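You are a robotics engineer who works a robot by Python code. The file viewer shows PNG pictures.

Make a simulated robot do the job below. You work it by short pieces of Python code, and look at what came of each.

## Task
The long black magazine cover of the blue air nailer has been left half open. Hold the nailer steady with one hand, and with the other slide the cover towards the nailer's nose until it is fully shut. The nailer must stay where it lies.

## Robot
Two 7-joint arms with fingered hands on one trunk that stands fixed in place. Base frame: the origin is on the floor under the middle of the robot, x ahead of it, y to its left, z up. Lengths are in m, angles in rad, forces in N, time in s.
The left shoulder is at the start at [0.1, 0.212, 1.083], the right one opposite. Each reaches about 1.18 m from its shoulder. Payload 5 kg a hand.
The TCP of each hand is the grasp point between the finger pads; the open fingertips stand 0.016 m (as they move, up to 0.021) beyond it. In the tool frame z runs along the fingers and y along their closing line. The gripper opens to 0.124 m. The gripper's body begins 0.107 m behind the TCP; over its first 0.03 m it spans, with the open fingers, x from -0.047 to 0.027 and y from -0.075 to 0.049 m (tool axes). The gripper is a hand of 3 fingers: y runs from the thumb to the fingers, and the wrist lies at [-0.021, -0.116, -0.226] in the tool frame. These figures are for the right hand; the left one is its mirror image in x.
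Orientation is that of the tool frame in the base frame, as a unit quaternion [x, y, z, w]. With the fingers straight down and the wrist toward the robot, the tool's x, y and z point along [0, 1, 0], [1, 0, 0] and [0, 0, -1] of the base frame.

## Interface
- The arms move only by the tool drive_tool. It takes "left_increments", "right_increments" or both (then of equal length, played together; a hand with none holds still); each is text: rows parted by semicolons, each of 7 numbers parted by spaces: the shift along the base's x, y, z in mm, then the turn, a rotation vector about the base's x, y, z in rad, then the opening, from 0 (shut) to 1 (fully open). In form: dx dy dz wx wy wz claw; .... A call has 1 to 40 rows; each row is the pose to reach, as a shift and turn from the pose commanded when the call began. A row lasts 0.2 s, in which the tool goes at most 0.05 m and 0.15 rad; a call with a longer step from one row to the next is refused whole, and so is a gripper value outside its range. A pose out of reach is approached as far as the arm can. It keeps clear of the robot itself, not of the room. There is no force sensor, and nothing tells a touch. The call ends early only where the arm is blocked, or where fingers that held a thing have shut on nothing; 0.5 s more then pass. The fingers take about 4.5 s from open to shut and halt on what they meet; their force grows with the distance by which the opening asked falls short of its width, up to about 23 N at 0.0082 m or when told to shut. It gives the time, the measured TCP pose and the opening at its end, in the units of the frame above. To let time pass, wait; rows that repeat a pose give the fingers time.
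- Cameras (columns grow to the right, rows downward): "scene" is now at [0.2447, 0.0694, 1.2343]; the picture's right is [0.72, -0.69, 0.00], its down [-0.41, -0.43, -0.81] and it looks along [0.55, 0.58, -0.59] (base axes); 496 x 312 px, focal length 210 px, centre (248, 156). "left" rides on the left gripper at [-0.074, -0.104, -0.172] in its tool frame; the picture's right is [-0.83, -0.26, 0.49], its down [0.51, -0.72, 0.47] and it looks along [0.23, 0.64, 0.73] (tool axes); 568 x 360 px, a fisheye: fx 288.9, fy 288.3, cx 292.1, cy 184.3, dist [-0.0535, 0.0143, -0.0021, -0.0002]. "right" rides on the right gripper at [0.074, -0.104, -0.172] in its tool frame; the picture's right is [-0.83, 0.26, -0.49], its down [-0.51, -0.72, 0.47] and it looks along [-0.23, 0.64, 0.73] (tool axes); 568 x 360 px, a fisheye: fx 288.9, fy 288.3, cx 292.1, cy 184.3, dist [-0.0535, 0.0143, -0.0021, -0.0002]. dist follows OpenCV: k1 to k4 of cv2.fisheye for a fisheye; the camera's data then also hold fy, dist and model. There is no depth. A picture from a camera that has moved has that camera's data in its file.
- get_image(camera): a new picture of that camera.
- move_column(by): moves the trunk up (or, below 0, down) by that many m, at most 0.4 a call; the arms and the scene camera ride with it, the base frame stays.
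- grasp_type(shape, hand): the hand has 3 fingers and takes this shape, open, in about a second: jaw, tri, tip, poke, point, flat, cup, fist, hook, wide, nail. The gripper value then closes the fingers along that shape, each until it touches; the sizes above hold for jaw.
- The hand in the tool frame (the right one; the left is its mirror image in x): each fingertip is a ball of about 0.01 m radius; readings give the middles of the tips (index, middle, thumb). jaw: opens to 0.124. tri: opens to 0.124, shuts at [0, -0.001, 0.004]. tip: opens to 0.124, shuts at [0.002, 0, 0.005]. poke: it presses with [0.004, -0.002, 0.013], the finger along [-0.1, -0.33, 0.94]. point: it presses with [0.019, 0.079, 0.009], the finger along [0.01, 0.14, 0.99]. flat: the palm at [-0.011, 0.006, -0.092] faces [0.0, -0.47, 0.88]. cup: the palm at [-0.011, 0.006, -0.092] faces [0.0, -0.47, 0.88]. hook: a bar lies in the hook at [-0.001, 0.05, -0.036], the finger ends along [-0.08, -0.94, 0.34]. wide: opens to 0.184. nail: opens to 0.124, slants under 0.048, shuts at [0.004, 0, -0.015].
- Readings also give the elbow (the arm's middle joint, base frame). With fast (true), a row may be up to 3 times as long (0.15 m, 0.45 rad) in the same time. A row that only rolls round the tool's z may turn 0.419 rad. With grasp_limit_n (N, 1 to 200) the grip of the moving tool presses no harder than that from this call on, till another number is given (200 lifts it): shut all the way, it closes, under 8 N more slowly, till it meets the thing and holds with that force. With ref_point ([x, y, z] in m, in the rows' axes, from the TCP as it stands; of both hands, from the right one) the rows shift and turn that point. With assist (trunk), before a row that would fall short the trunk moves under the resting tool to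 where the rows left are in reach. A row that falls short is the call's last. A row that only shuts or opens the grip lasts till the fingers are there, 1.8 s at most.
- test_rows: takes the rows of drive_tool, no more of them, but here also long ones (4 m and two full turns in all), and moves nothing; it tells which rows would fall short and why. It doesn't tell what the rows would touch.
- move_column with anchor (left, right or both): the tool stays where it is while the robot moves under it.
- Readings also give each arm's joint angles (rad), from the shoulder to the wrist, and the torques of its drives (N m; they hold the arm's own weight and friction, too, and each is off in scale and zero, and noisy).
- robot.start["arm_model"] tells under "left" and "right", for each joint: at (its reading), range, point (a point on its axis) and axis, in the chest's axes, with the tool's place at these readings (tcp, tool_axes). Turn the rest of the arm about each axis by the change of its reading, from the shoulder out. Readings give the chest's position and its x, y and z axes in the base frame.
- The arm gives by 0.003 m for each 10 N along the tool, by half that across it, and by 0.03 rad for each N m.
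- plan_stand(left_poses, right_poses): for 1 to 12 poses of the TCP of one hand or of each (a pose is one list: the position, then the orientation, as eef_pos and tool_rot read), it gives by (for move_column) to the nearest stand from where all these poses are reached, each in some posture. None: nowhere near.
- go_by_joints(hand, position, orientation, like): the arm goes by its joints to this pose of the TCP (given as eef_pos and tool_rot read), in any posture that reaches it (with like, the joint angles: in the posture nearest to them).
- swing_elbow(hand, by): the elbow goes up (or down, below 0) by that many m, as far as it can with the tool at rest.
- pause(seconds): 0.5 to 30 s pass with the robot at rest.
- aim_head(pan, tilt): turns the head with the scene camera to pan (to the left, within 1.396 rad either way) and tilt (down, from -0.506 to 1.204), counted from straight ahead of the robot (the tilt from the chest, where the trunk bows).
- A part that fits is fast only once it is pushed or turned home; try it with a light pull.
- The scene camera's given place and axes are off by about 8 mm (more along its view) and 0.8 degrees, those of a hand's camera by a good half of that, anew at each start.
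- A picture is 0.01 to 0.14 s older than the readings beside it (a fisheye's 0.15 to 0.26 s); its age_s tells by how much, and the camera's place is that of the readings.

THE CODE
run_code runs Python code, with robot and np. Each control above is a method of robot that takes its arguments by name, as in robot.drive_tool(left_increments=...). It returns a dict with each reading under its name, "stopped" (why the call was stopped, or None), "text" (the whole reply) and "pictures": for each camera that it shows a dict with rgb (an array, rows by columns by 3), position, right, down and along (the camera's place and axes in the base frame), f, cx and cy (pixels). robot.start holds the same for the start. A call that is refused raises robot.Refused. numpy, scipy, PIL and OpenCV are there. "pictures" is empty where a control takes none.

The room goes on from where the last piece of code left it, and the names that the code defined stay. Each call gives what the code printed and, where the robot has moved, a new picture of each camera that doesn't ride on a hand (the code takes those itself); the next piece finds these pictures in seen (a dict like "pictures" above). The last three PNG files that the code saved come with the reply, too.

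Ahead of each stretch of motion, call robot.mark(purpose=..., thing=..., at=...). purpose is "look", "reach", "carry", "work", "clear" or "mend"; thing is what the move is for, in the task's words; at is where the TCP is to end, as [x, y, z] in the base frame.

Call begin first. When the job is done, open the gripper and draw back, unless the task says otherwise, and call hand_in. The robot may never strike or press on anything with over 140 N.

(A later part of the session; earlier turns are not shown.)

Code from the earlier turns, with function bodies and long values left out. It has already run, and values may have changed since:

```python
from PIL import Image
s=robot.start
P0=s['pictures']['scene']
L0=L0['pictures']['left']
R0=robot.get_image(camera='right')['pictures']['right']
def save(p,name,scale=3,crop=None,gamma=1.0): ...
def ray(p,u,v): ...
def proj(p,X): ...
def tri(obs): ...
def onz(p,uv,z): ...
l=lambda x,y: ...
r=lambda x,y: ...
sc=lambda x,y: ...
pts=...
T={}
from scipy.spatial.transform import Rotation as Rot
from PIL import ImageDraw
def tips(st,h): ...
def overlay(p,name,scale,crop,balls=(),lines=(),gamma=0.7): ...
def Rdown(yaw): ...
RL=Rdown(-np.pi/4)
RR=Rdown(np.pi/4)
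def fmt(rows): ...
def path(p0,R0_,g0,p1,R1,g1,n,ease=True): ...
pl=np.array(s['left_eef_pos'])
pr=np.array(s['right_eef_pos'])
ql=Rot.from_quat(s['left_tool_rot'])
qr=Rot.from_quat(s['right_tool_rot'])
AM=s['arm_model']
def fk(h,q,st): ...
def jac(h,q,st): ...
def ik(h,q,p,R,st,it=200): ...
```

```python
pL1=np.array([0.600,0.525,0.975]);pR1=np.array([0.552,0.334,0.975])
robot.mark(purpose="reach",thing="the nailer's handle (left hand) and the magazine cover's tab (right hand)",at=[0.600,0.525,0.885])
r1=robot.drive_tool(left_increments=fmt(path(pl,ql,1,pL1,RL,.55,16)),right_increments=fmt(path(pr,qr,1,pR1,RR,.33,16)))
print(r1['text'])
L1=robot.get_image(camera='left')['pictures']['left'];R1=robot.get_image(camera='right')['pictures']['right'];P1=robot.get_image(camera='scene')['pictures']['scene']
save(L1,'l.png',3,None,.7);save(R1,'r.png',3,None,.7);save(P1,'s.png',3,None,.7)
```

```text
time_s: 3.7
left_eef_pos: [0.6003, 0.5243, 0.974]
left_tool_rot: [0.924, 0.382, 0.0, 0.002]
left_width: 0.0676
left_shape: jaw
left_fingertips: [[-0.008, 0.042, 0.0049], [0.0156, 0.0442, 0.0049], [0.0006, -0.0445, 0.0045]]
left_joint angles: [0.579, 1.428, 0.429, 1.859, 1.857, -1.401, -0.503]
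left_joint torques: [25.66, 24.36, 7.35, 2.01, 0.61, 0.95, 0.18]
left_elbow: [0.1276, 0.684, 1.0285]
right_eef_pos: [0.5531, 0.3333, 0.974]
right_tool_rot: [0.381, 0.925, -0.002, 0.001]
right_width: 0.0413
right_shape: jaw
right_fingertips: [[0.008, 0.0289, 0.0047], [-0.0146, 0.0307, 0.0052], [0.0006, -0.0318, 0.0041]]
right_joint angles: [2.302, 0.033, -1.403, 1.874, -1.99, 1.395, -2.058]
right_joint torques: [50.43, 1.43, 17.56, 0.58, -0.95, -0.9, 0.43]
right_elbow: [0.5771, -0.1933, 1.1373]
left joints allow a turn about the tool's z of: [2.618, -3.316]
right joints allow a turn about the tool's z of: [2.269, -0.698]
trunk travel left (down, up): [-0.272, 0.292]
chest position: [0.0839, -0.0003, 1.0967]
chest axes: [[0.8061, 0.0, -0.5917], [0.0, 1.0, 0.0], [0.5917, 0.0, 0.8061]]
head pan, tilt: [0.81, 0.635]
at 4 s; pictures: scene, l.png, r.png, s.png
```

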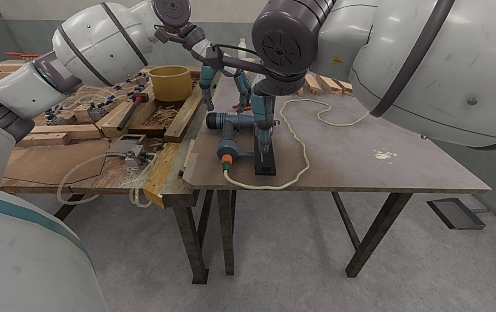

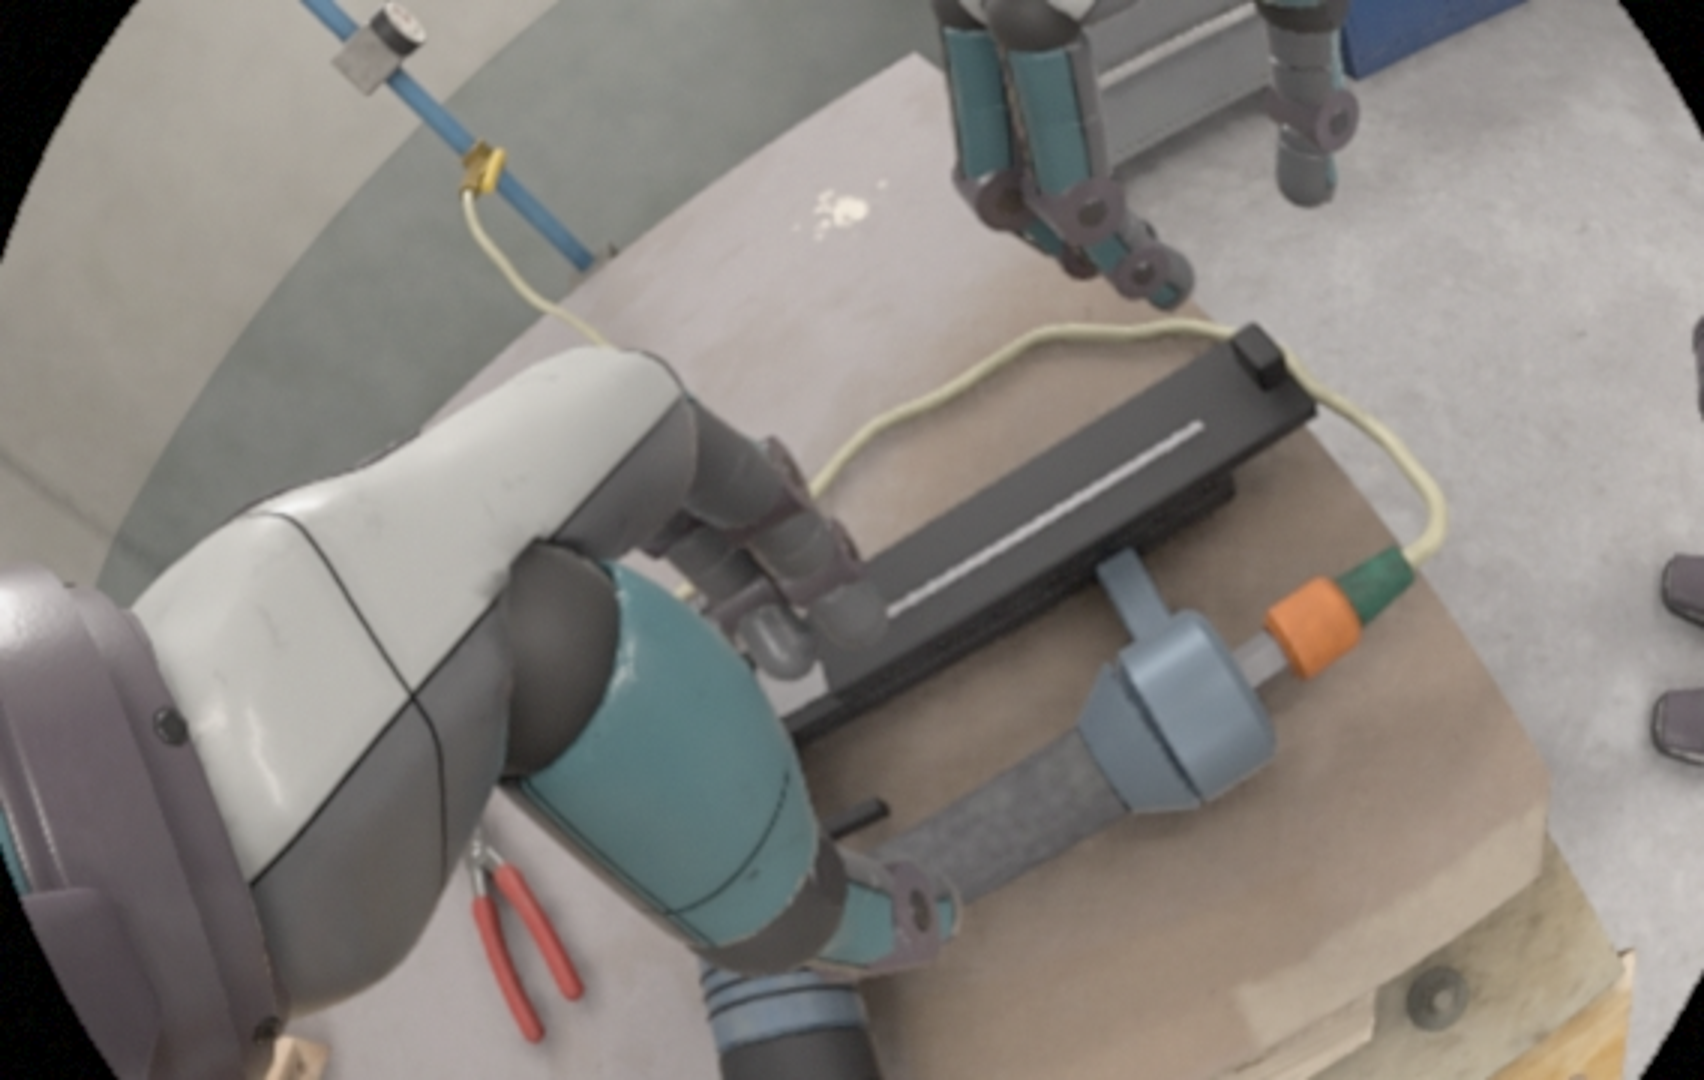

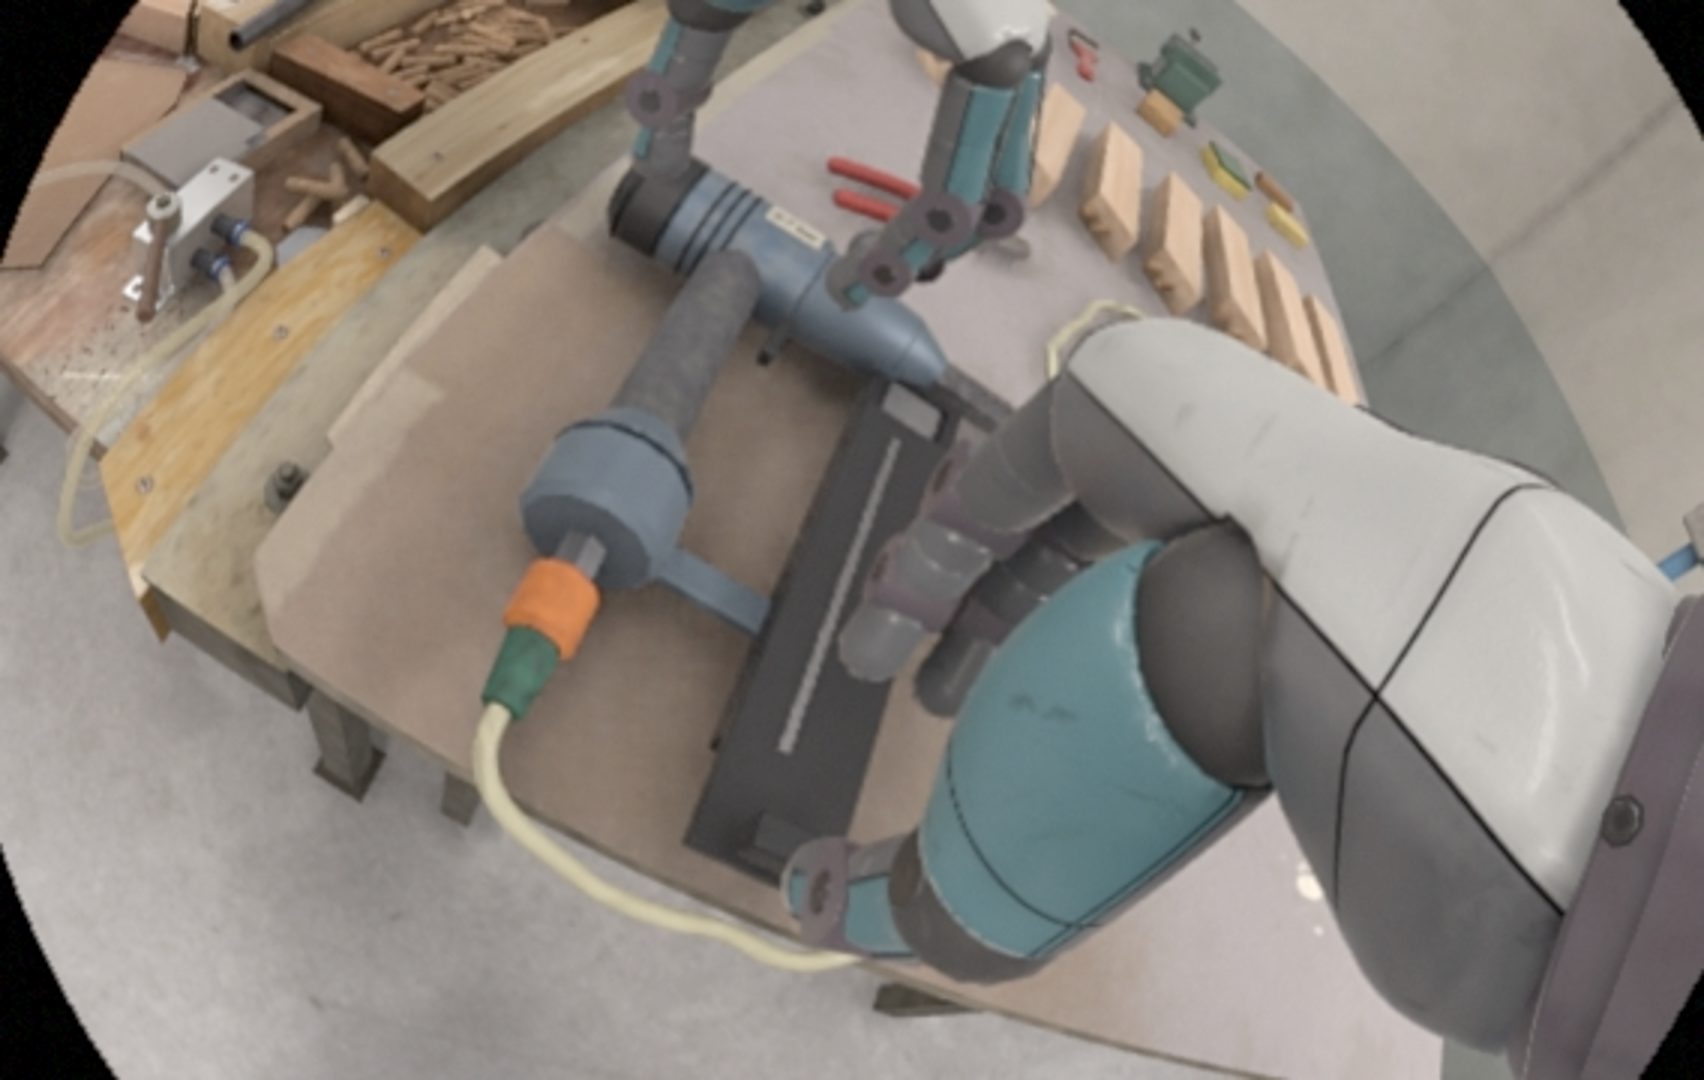

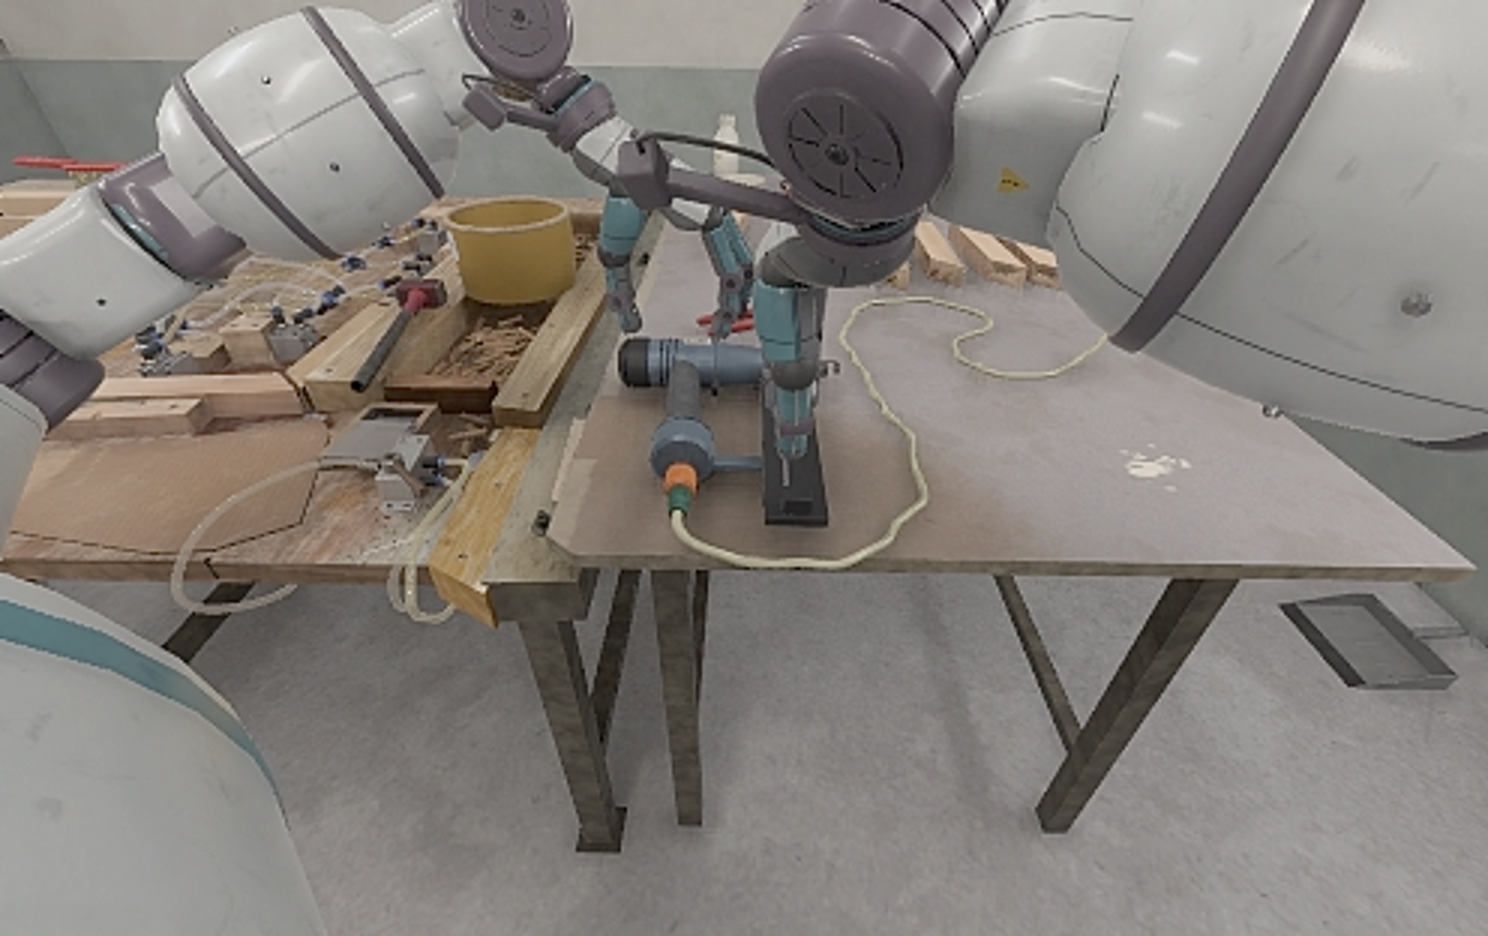

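```python
from scipy.optimize import least_squares
for p,n in((L0,'l'),(L1,'l'),(R0,'r'),(R1,'r'),(P0,'s'),(P1,'s')): p['id']=n
l1=lambda x,y:(L1,(x/3-.5,y/3-.5)); rr1=lambda x,y:(R1,(x/3-.5,y/3-.5)); s1=lambda x,y:(P1,(x/3,y/3))
l0=lambda x,y:(L0,(x/2-.5,y/2-.5))
obs={k:list(v) for k,v in pts.items()}
obs['stripe front']+=[rr1(896,440)]
obs['stripe rear']+=[l1(1202,425),rr1(786,751)]
obs['cover rear near']+=[l1(1316,404),rr1(685,838)]
obs['label']+=[rr1(795,226)]
obs['orange']+=[l1(1313,627),rr1(551,610)]
obs['green end']+=[l1(1406,562),rr1(503,700)]
obs['trigger tip']+=[l1(884,806),rr1(764,358)]
obs['strut at mag']+=[l1(1114,557)]
obs['tab top']+=[l1(1259,345)]
obs['spot']+=[l1(845,210)]
obs['corner']+=[l1(917,52)]
obs['plier1']+=[l1(536,1040),rr1(830,163)]
obs['plier2']+=[l1(577,998),rr1(836,197)]
obs['screw1']=[l0(829,643),rr1(281,332)]
obs['screw2']=[l0(748,606),rr1(385,252)]
obs['screw3']=[l0(950,675),rr1(145,485)]
obs['screw4']=[l0(668,594),rr1(438,157)]
obs['tape corner']=[l0(878,506),l1(1235,988),rr1(445,394),s1(596,460)]
obs['bolt']=[l0(936,583),l1(1440,1000),rr1(289,472),s1(541,515)]
ta=tips(s,'left');tb=tips(s,'right');tl=tips(r1,'left');tr=tips(r1,'right')
known=[(ta[2],(P0,(105+280/12,10+570/12))),(ta[0],(P0,(105+920/12,10+483/12))),(ta[1],(P0,(105+865/12,10+472/12))),
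 (ta[1],(L0,(200+277/5-.5,120+360/5-.5))),(ta[0],(L0,(200+381/5-.5,120+295/5-.5))),
 (tb[1],(R0,(230+484/5-.5,120+352/5-.5))),(tb[0],(R0,(230+374/5-.5,120+282/5-.5))),
 (tr[2],l1(1304,180)),(tr[0],l1(1167,278)),(tl[0],rr1(850,283)),(tl[2],rr1(665,175)),
 (tl[2],s1(631,322)),(tl[0],s1(721,329)),(tr[2],s1(793,442)),(tl[1],l1(783,648)),(tl[0],l1(852,615)),(tr[0],rr1(874,646)),(tr[1],rr1(949,683))]
def corr(p,x):
    i='lrs'.index(p['id']);d=x[6*i:6*i+6];B=np.c_[p['right'],p['down'],p['along']]
    B2=B@Rot.from_rotvec(d[3:]).as_matrix();q=dict(p);q['position']=p['position']+B@d[:3]
    q['right'],q['down'],q['along']=B2.T;return q
keys=list(obs)
def res(x):
    o=[]
    for j,k in enumerate(keys):
        X=x[18+3*j:21+3*j]
        for p,uv in obs[k]: o+=list((proj(corr(p,x),X)-uv)/0.7)
    for X,(p,uv) in known: o+=list((proj(corr(p,x),X)-uv)/(1.0 if p['id']=='s' else 3.0))
    for i,(a_,b_) in enumerate(((.004,.008),(.004,.008),(.008,.014))):
        o+=list(x[6*i:6*i+3]/a_)+list(x[6*i+3:6*i+6]/b_)
    return np.array(o)
x0=np.r_[np.zeros(18),np.concatenate([tri(obs[k])[0] for k in keys])]
sol=least_squares(res,x0,loss='soft_l1',x_scale=0.01);xc=sol.x
np.set_printoptions(precision=4)
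print(xc[:18].reshape(3,6))
a=np.array([1,1,0])/2**.5;b=np.array([1,-1,0])/2**.5
ab=lambda X:np.array([X@a,X@b,X[2]])
for j,k in enumerate(keys):
    X=xc[18+3*j:21+3*j];T[k]=X;print(k,X,ab(X),[round(float(np.linalg.norm(proj(corr(p,xc),X)-uv)),1) for p,uv in obs[k]])
print([np.round(proj(corr(p,xc),X)-uv,1) for X,(p,uv) in known])
save(L1,'l.png',14,(380,95,460,180),.55);save(R1,'r.png',14,(215,235,300,310),.55);save(R1,'s.png',14,(265,105,345,170),.55)
```

```text
[[ 0.0019 -0.0067 -0.0041 -0.0047 -0.0026 -0.0062]
 [ 0.0013 -0.0028  0.0042  0.0014  0.0039  0.009 ]
 [ 0.0026  0.0113  0.0044 -0.0018  0.0091 -0.0016]]
stripe front [0.6963 0.4747 0.8813] [0.828  0.1567 0.8813] [0.1, 0.2, 0.3, 0.1]
stripe rear [0.5787 0.3537 0.8813] [0.6593 0.1591 0.8813] [0.4, 0.2, 0.6, 0.6]
cover rear near [0.5333 0.3362 0.8786] [0.6149 0.1394 0.8786] [0.6, 0.3, 0.4, 0.9]
cover rear far [0.5692 0.2985 0.8793] [0.6136 0.1915 0.8793] [0.2, 0.3]
cover front far [0.7317 0.4611 0.8762] [0.8434 0.1914 0.8762] [0.2, 0.4, 0.7]
nails front far [0.7515 0.4978 0.8654] [0.8834 0.1794 0.8654] [0.0, 0.2, 0.2]
nose tip [0.7982 0.4768 0.8725] [0.9016 0.2272 0.8725] [0.1, 0.1, 0.1]
label [0.6796 0.5945 0.9042] [0.901  0.0602 0.9042] [0.0, 0.5, 0.2]
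orange [0.5166 0.4263 0.8742] [0.6667 0.0639 0.8742] [0.8, 0.9, 0.4, 0.2]
green end [0.4883 0.397  0.8764] [0.626  0.0645 0.8764] [0.7, 1.0, 0.4, 1.2]
trigger tip [0.6512 0.5322 0.8729] [0.8368 0.0841 0.8729] [0.3, 0.4, 0.1, 0.2]
strut at mag [0.6041 0.4094 0.8645] [0.7167 0.1377 0.8645] [0.3, 0.2, 0.2]
tab top [0.5572 0.3233 0.8968] [0.6226 0.1654 0.8968] [0.7, 0.2, 0.3]
spot [0.9101 0.1501 0.84  ] [0.7496 0.5374 0.84  ] [0.7, 1.0, 0.0, 0.3]
corner [ 0.9601 -0.095   0.8397] [0.6117 0.746  0.8397] [0.3, 0.1, 0.1]
plier1 [0.7922 0.727  0.8537] [1.0742 0.0461 0.8537] [0.4, 0.2, 0.4, 0.2]
plier2 [0.7802 0.6904 0.851 ] [1.0399 0.0635 0.851 ] [0.5, 0.1, 0.3, 0.8]
screw1 [0.429  0.6339 0.8007] [ 0.7516 -0.1448  0.8007] [0.4, 0.4]
screw2 [0.4913 0.6845 0.8037] [ 0.8315 -0.1366  0.8037] [0.1, 0.1]
screw3 [0.3525 0.554  0.7995] [ 0.641  -0.1425  0.7995] [0.0, 0.0]
screw4 [0.525  0.7397 0.8297] [ 0.8943 -0.1519  0.8297] [0.5, 0.6]
tape corner [0.5057 0.5504 0.8399] [ 0.7468 -0.0316  0.8399] [0.8, 0.7, 0.6, 0.8]
bolt [0.4289 0.5348 0.8191] [ 0.6815 -0.0749  0.8191] [0.7, 0.9, 0.1, 0.8]
[array([-0.8, -0.8]), array([0. , 0.5]), array([0.3, 0.3]), array([-0.6,  1.5]), array([0.8, 1. ]), array([-1.3, -0.7]), array([-1.3, -1.7]), array([-2. ,  0.2]), array([-0. , -0.6]), array([0.8, 1. ]), array([-0.3, -6.1]), array([0.6, 0.7]), array([-0.,  0.]), array([-0.8, -0.3]), array([ 0.9, -0.6]), array([ 0.6, -0.6]), array([1.2, 0.2]), array([-0.6, -0.7])]
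at 4 s; pictures: l.png, r.png, s.png
```

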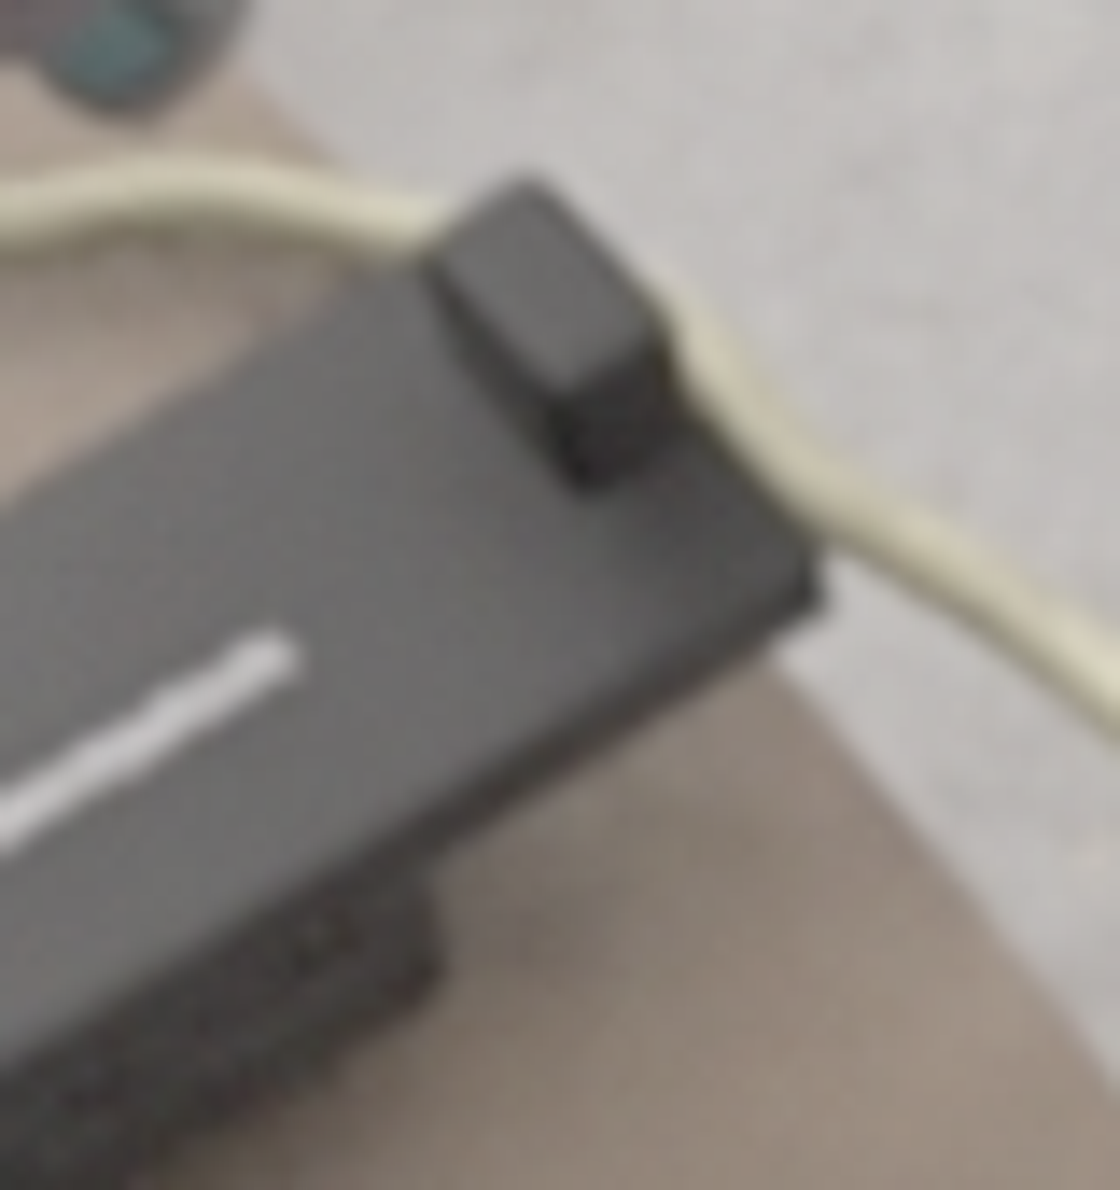

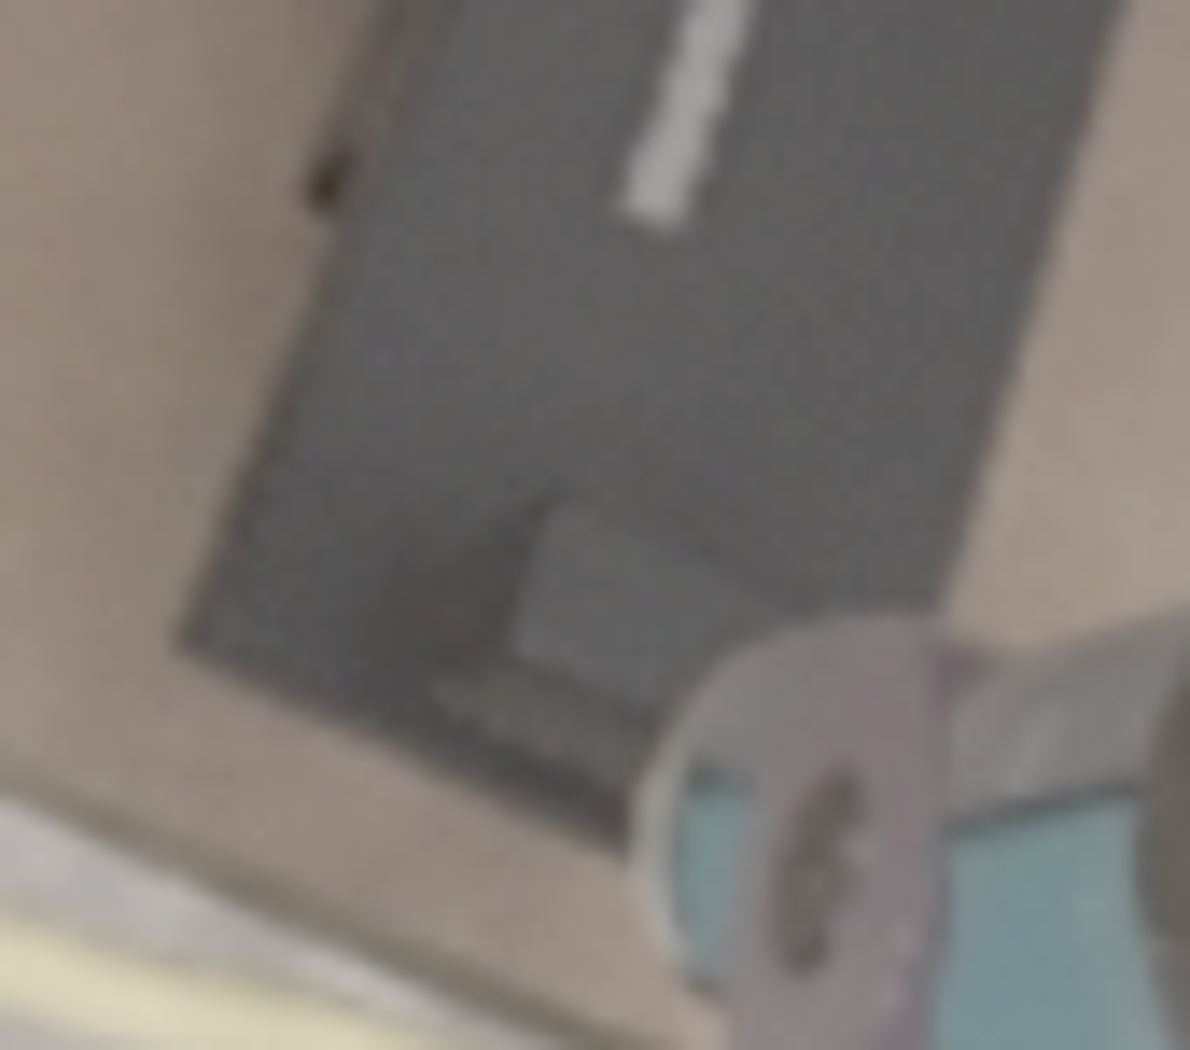

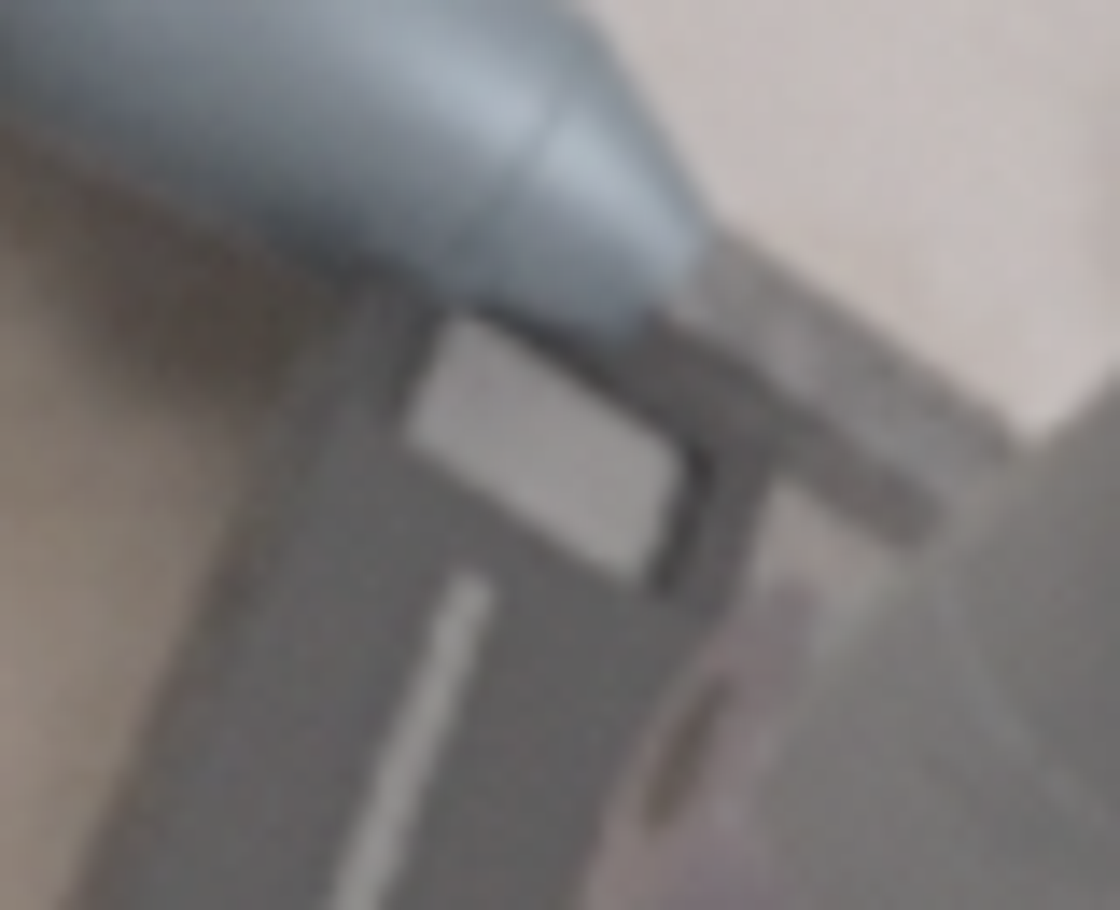

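```python
C=lambda o:(corr(o[0],xc),o[1])
lz=lambda x,y:C((L1,(380+x/14-.5,95+y/14-.5))); rz=lambda x,y:C((R1,(215+x/14-.5,235+y/14-.5))); rn=lambda x,y:C((R1,(265+x/14-.5,105+y/14-.5)))
for k,o in {'tab top rear near':[lz(665,315),rz(508,660)],'tab top front near':[lz(557,403),rz(556,497)],'mag rear bottom':[lz(447,975),rz(308,205),C(l(1238,517))],'cover rear bottom':[lz(826,607),rz(172,648),C(l(1408,503))]}.items():
    X,e=tri(o);print(k,ab(X),e)
for uv in((665,315),(557,403),(422,250),(530,170)): print('tab',ab(onz(*lz(*uv),.896)))
print('tab foot',ab(onz(*lz(588,497),.880)),'cover corner',ab(onz(*lz(815,555),.880)))
for o in(rn(403,440),rn(640,592),C(l(563,370)),C(l(596,213)),C(l1(830,690))): print('cover front',ab(onz(*o,.880)))
for o in(rn(458,312),rn(688,455)): print('nails front',ab(onz(*o,.868)))
for o in(l1(1076,729),l1(1128,813),l1(880,850),l1(965,902),rr1(610,408),rr1(685,440),rr1(690,275),rr1(752,310),l(830,640),l(830,795),l(400,603),l(380,742)): print('handle',ab(onz(*C(o),.873)))
```

```text
tab top rear near [0.6169 0.1568 0.8952] [array([0.2, 0.1]), array([ 0.3, -0. ])]
tab top front near [0.6297 0.156  0.8943] [array([-0., -0.]), array([-0.,  0.])]
mag rear bottom [0.6591 0.1401 0.8539] [array([ 0.3, -0.2]), array([-0. ,  0.1]), array([-0.3, -0.1])]
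cover rear bottom [0.6145 0.1403 0.8715] [array([ 0.4, -0.5]), array([0.5, 0. ]), array([-0.3,  0.4])]
tab [0.6174 0.1566 0.896 ]
tab [0.6303 0.1546 0.896 ]
tab [0.63   0.1765 0.896 ]
tab [0.6172 0.178  0.896 ]
tab foot [0.6286 0.1569 0.88  ] cover corner [0.616  0.1393 0.88  ]
cover front [0.8428 0.1447 0.88  ]
cover front [0.843  0.1745 0.88  ]
cover front [0.8397 0.1362 0.88  ]
cover front [0.8417 0.188  0.88  ]
cover front [0.842  0.1388 0.88  ]
nails front [0.8811 0.1476 0.868 ]
nails front [0.8823 0.1789 0.868 ]
handle [0.7578 0.0763 0.873 ]
handle [0.753  0.0388 0.873 ]
handle [0.8434 0.0678 0.873 ]
handle [0.8178 0.035  0.873 ]
handle [0.7606 0.0395 0.873 ]
handle [0.7669 0.0736 0.873 ]
handle [0.8612 0.0297 0.873 ]
handle [0.8629 0.0657 0.873 ]
handle [0.7584 0.0767 0.873 ]
handle [0.7502 0.039  0.873 ]
handle [0.8664 0.0674 0.873 ]
handle [0.8598 0.0304 0.873 ]
at 4 s; pictures: none, as the robot has not moved
```

```python
W=lambda A,B,Z:a*A+b*B+np.array([0,0,Z])
pL2=W(0.785,0.055,0.877);RL2=Rdown(np.radians(-40))
u=np.array([np.cos(np.radians(45.6)),np.sin(np.radians(45.6)),0]);ub=np.array([u[1],-u[0],0])
RR2=Rot.from_rotvec(ub*np.radians(10))*Rdown(np.radians(45.6));print(RR2.as_matrix())
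pR2=W(0.6225,0.1645,0.896)
assert RR2.as_matrix()[:,2]@u>0.1
rl=path(pL1,RL,.55,pL2,RL2,.48,7);rr=path(pR1,RR,.33,pR2,RR2,.26,7)
rl.append(rl[-1][:6]+[0.0]);rr.append(rr[-1])
robot.mark(purpose="reach",thing="the nailer's handle (left hand) and the magazine cover's tab (right hand)",at=[float(v) for v in pL2])
r2=robot.drive_tool(left_increments=fmt(rl),right_increments=fmt(rr));print(r2['text'])
def snap():
    o=[]
    for c in('left','right','scene'):
        p=robot.get_image(camera=c)['pictures'][c];p['id']=c[0];o.append(corr(p,xc))
    return o
L2,R2,P2=snap()
print([ab(t) for t in tips(r2,'left')],[ab(t) for t in tips(r2,'right')])
marks=[(T[k],.002) for k in('stripe front','stripe rear','label','orange','trigger tip','strut at mag','nose tip','cover rear near','tape corner','plier1','plier2')]
overlay(L2,'l.png',4,(220,60,568,340),marks);overlay(R2,'r.png',4,(90,20,400,300),marks);overlay(P2,'s.png',8,(180,80,320,200),marks)
```

```text
[[-0.7145  0.689   0.1215]
 [ 0.6997  0.7036  0.1241]
 [-0.      0.1736 -0.9848]]
time_s: 7.2
left_eef_pos: [0.596, 0.5142, 0.8766]
left_tool_rot: [0.906, 0.423, -0.002, 0.004]
left_width: 0.0294
left_shape: jaw
left_fingertips: [[-0.0091, 0.0249, 0.0057], [0.0159, 0.0243, 0.0053], [-0.0003, -0.0263, 0.0031]]
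left_joint angles: [0.459, 1.262, 0.466, 1.946, 1.658, -1.347, -0.435]
left_joint torques: [22.06, 23.21, 7.38, 5.87, 0.34, 0.33, 0.13]
left_elbow: [0.1078, 0.6718, 0.95]
right_eef_pos: [0.5557, 0.3215, 0.8964]
right_tool_rot: [0.376, 0.923, 0.08, 0.033]
right_width: 0.0324
right_shape: jaw
right_fingertips: [[0.0083, 0.0254, 0.0048], [-0.015, 0.0264, 0.0054], [-0.0001, -0.0266, 0.0027]]
right_joint angles: [2.187, 0.112, -1.524, 2.026, -2.325, 1.281, -1.927]
right_joint torques: [49.9, -1.97, 16.85, 2.65, -1.07, -0.77, 0.5]
right_elbow: [0.5782, -0.2307, 1.0725]
left joints allow a turn about the tool's z of: [2.793, -3.491]
right joints allow a turn about the tool's z of: [5.236, -0.698]
trunk travel left (down, up): [-0.272, 0.292]
chest position: [0.0834, -0.0004, 1.0948]
chest axes: [[0.8057, 0.0001, -0.5923], [0.0, 1.0, 0.0001], [0.5923, -0.0001, 0.8057]]
head pan, tilt: [0.81, 0.635]
[array([0.7781, 0.0835, 0.8711]), array([0.803 , 0.0807, 0.8713]), array([0.7824, 0.0317, 0.8734])] [array([0.646, 0.157, 0.896]), array([0.6474, 0.1803, 0.8956]), array([0.5945, 0.166 , 0.8892])]
at 7 s; pictures: scene, l.png, r.png, s.png
```

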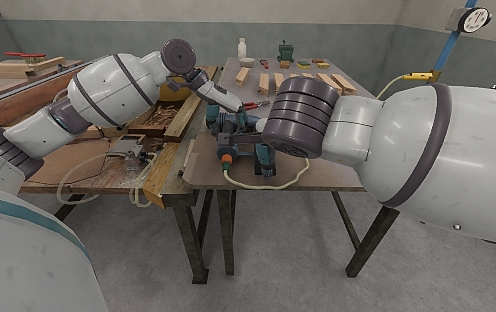

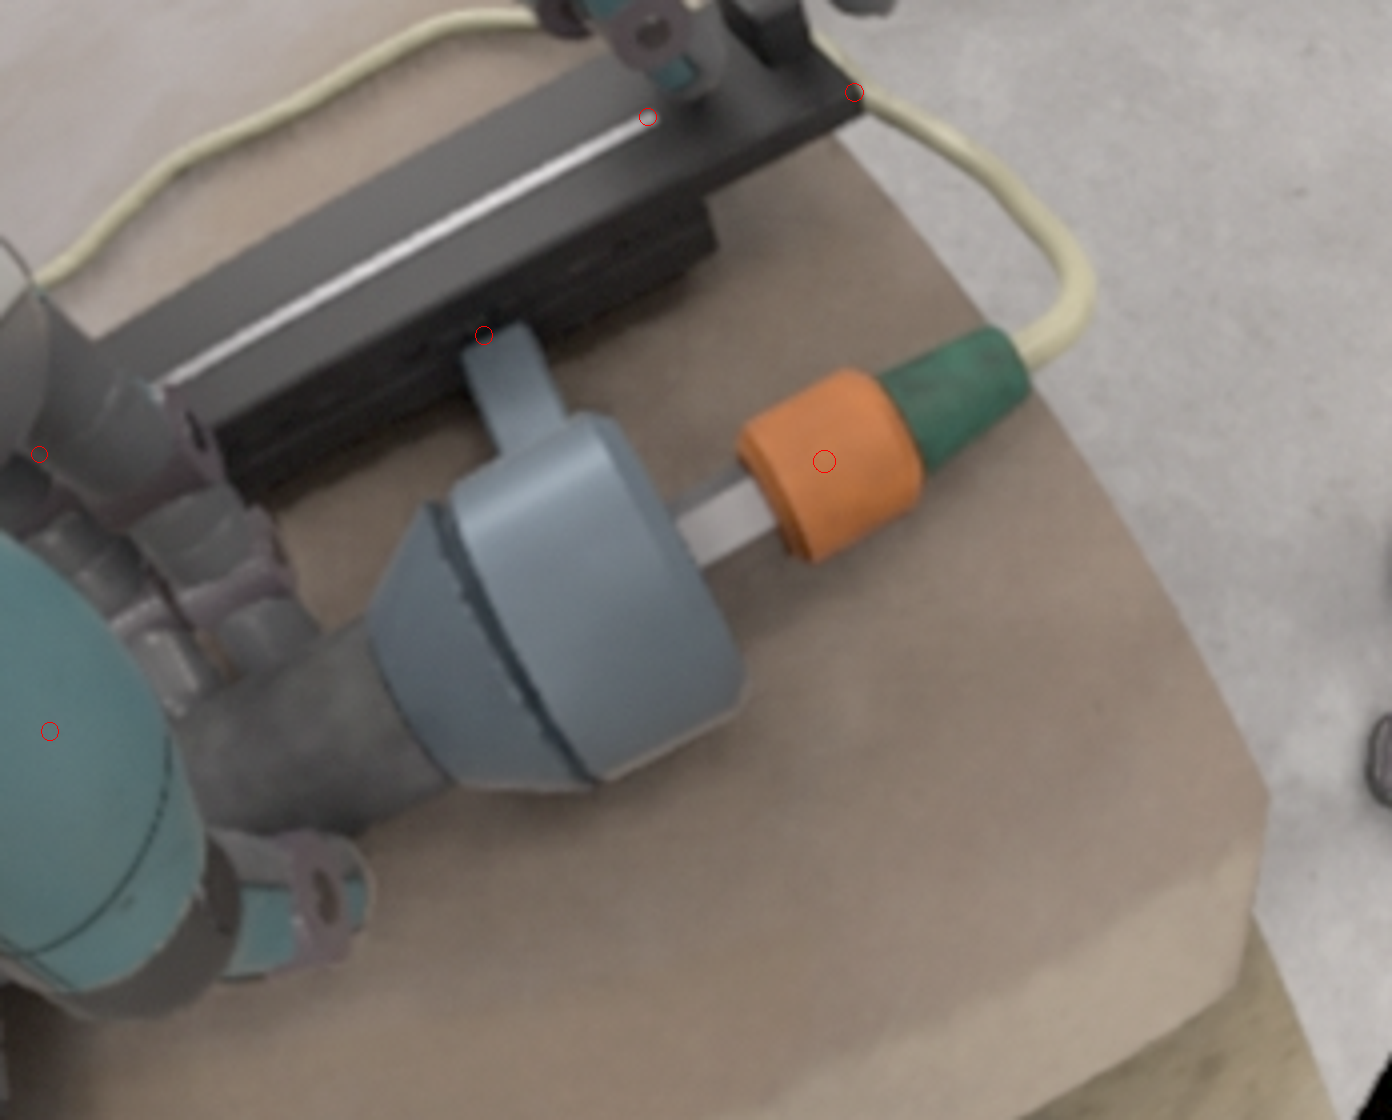

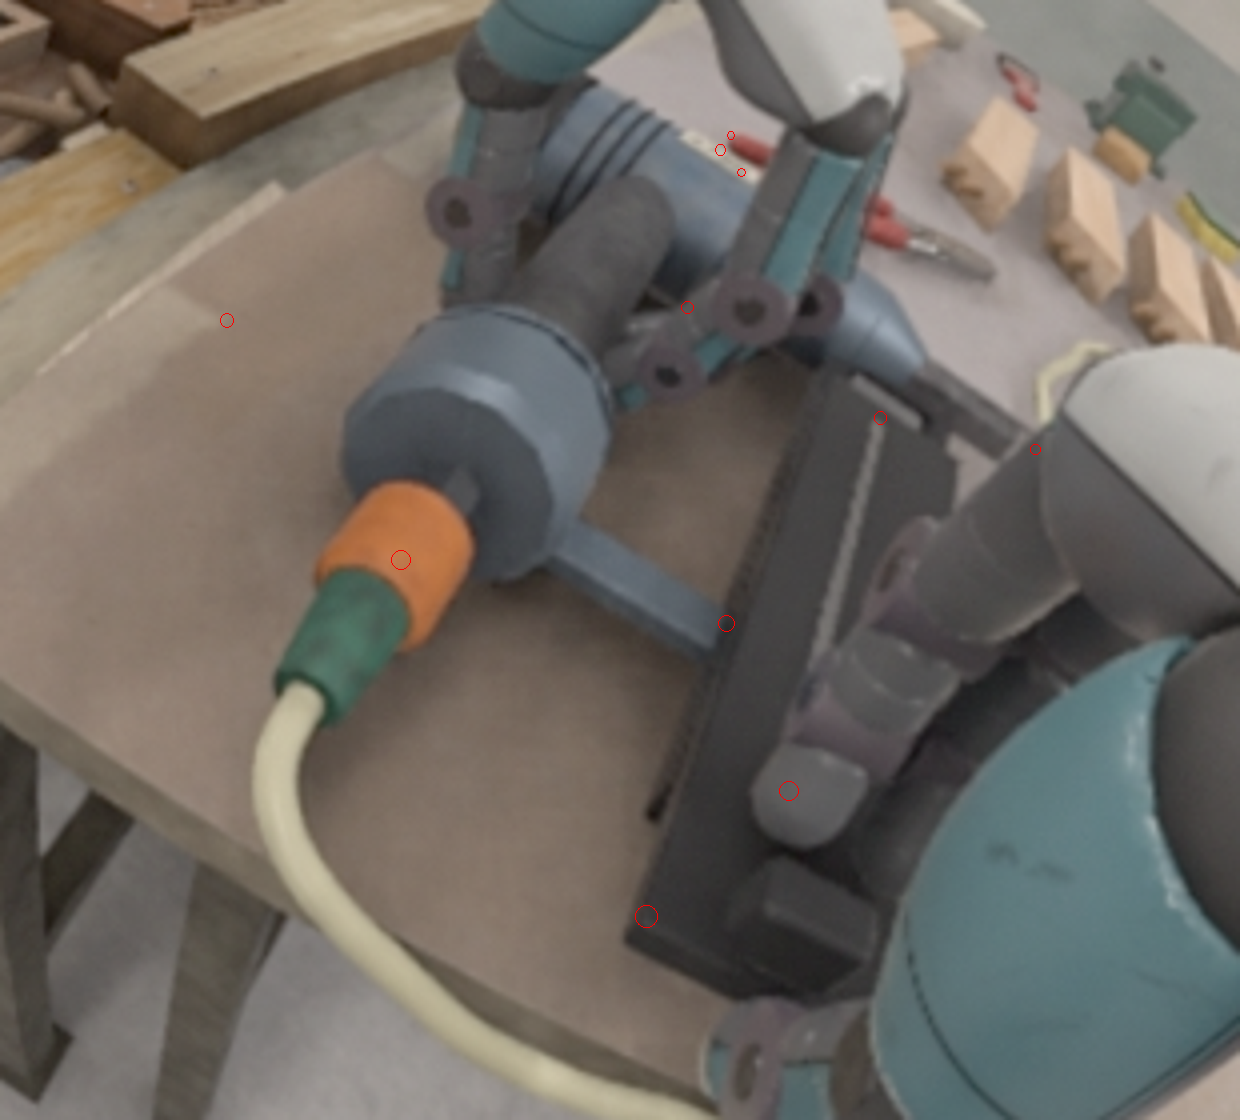

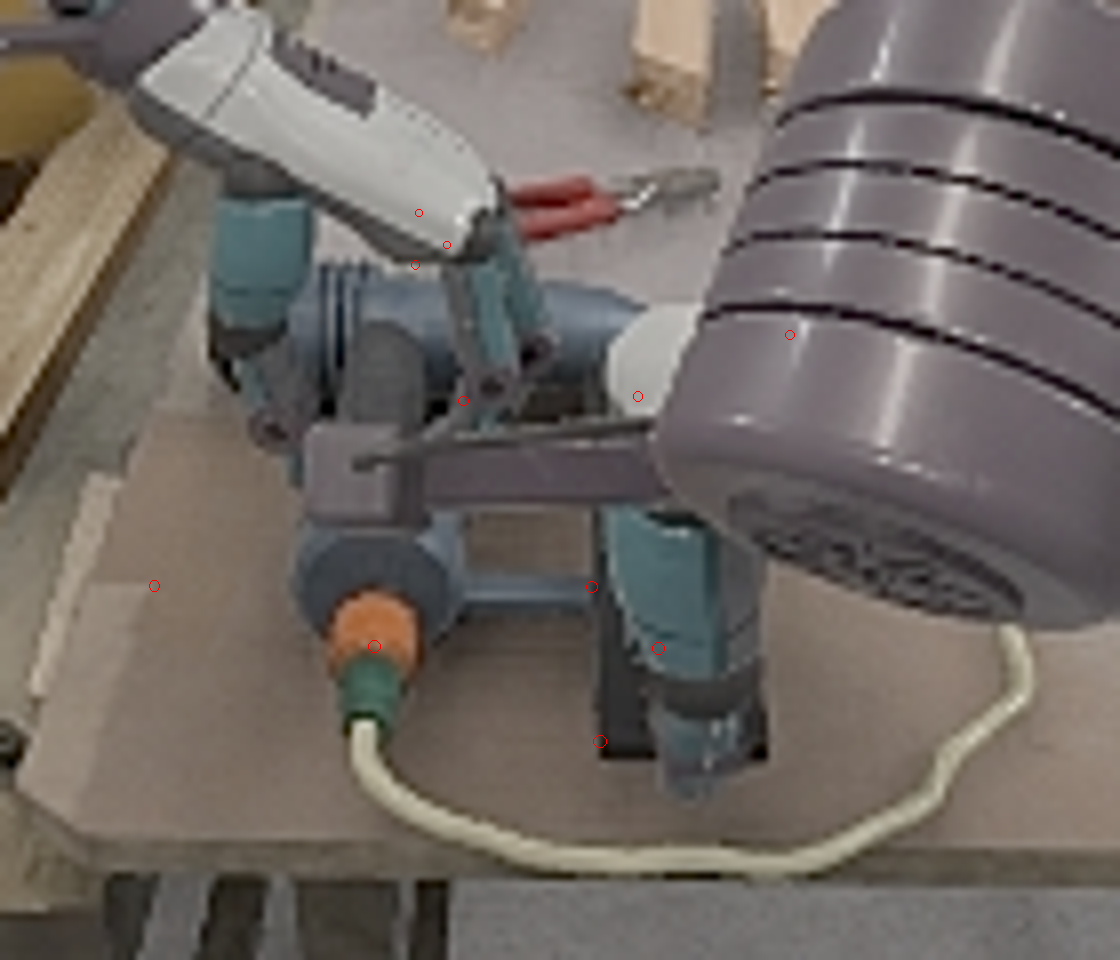

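```python
pR3=pR2+u*0.046+[0,0,-0.0015]
robot.mark(purpose="work",thing="the magazine cover",at=[float(v) for v in pR3])
rows=[[0,0,-1.5,0,0,0,0.22],[0,0,-1.5,0,0,0,0.04]]
n=10
for i in range(1,n+1):
    e=0.5-0.5*np.cos(np.pi*i/n);d=u*46*e;rows.append([d[0],d[1],-1.5,0,0,0,0.04])
r3=robot.drive_tool(right_increments=fmt(rows));print(r3['text'])
L3,R3,P3=snap()
print([ab(t) for t in tips(r3,'left')],[ab(t) for t in tips(r3,'right')],ab(pR3),ab(np.array(r3['right_eef_pos'])))
overlay(L3,'l.png',4,(220,30,568,340),marks);overlay(R3,'r.png',4,(70,10,400,300),marks);overlay(P3,'s.png',8,(180,80,320,200),marks)
```

```text
time_s: 10.7
left_eef_pos: [0.5957, 0.5143, 0.8766]
left_tool_rot: [0.906, 0.423, -0.001, 0.004]
left_width: 0.0288
left_shape: jaw
left_fingertips: [[-0.0082, 0.025, 0.0045], [0.0149, 0.0247, 0.0051], [-0.0006, -0.0268, 0.0033]]
left_joint angles: [0.459, 1.26, 0.468, 1.946, 1.658, -1.347, -0.436]
left_joint torques: [23.18, 23.78, 7.6, 5.86, 0.54, 0.69, 0.17]
left_elbow: [0.1069, 0.6706, 0.9506]
right_eef_pos: [0.5893, 0.3555, 0.894]
right_tool_rot: [0.377, 0.922, 0.08, 0.033]
right_width: 0.0104
right_shape: jaw
right_fingertips: [[0.0081, 0.0142, 0.0044], [-0.0154, 0.0141, 0.0054], [0.0003, -0.0158, 0.0019]]
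right_joint angles: [2.185, 0.058, -1.525, 1.899, -2.311, 1.232, -1.981]
right_joint torques: [51.03, -3.74, 17.77, 4.26, -1.15, -1.28, 0.52]
right_elbow: [0.5789, -0.2031, 1.0736]
right joints allow a turn about the tool's z of: [5.411, -0.698]
trunk travel left (down, up): [-0.272, 0.292]
chest position: [0.0833, -0.0005, 1.0948]
chest axes: [[0.8057, 0.0001, -0.5923], [0.0, 1.0, 0.0002], [0.5923, -0.0001, 0.8057]]
head pan, tilt: [0.81, 0.635]
[array([0.7789, 0.0832, 0.8723]), array([0.8019, 0.0809, 0.8716]), array([0.7819, 0.0309, 0.8731])] [array([0.6827, 0.1571, 0.8921]), array([0.683 , 0.1806, 0.8911]), array([0.6528, 0.1652, 0.8894])] [0.6685 0.164  0.8945] [0.6681 0.1653 0.894 ]
at 11 s; pictures: scene, l.png, r.png, s.png
```

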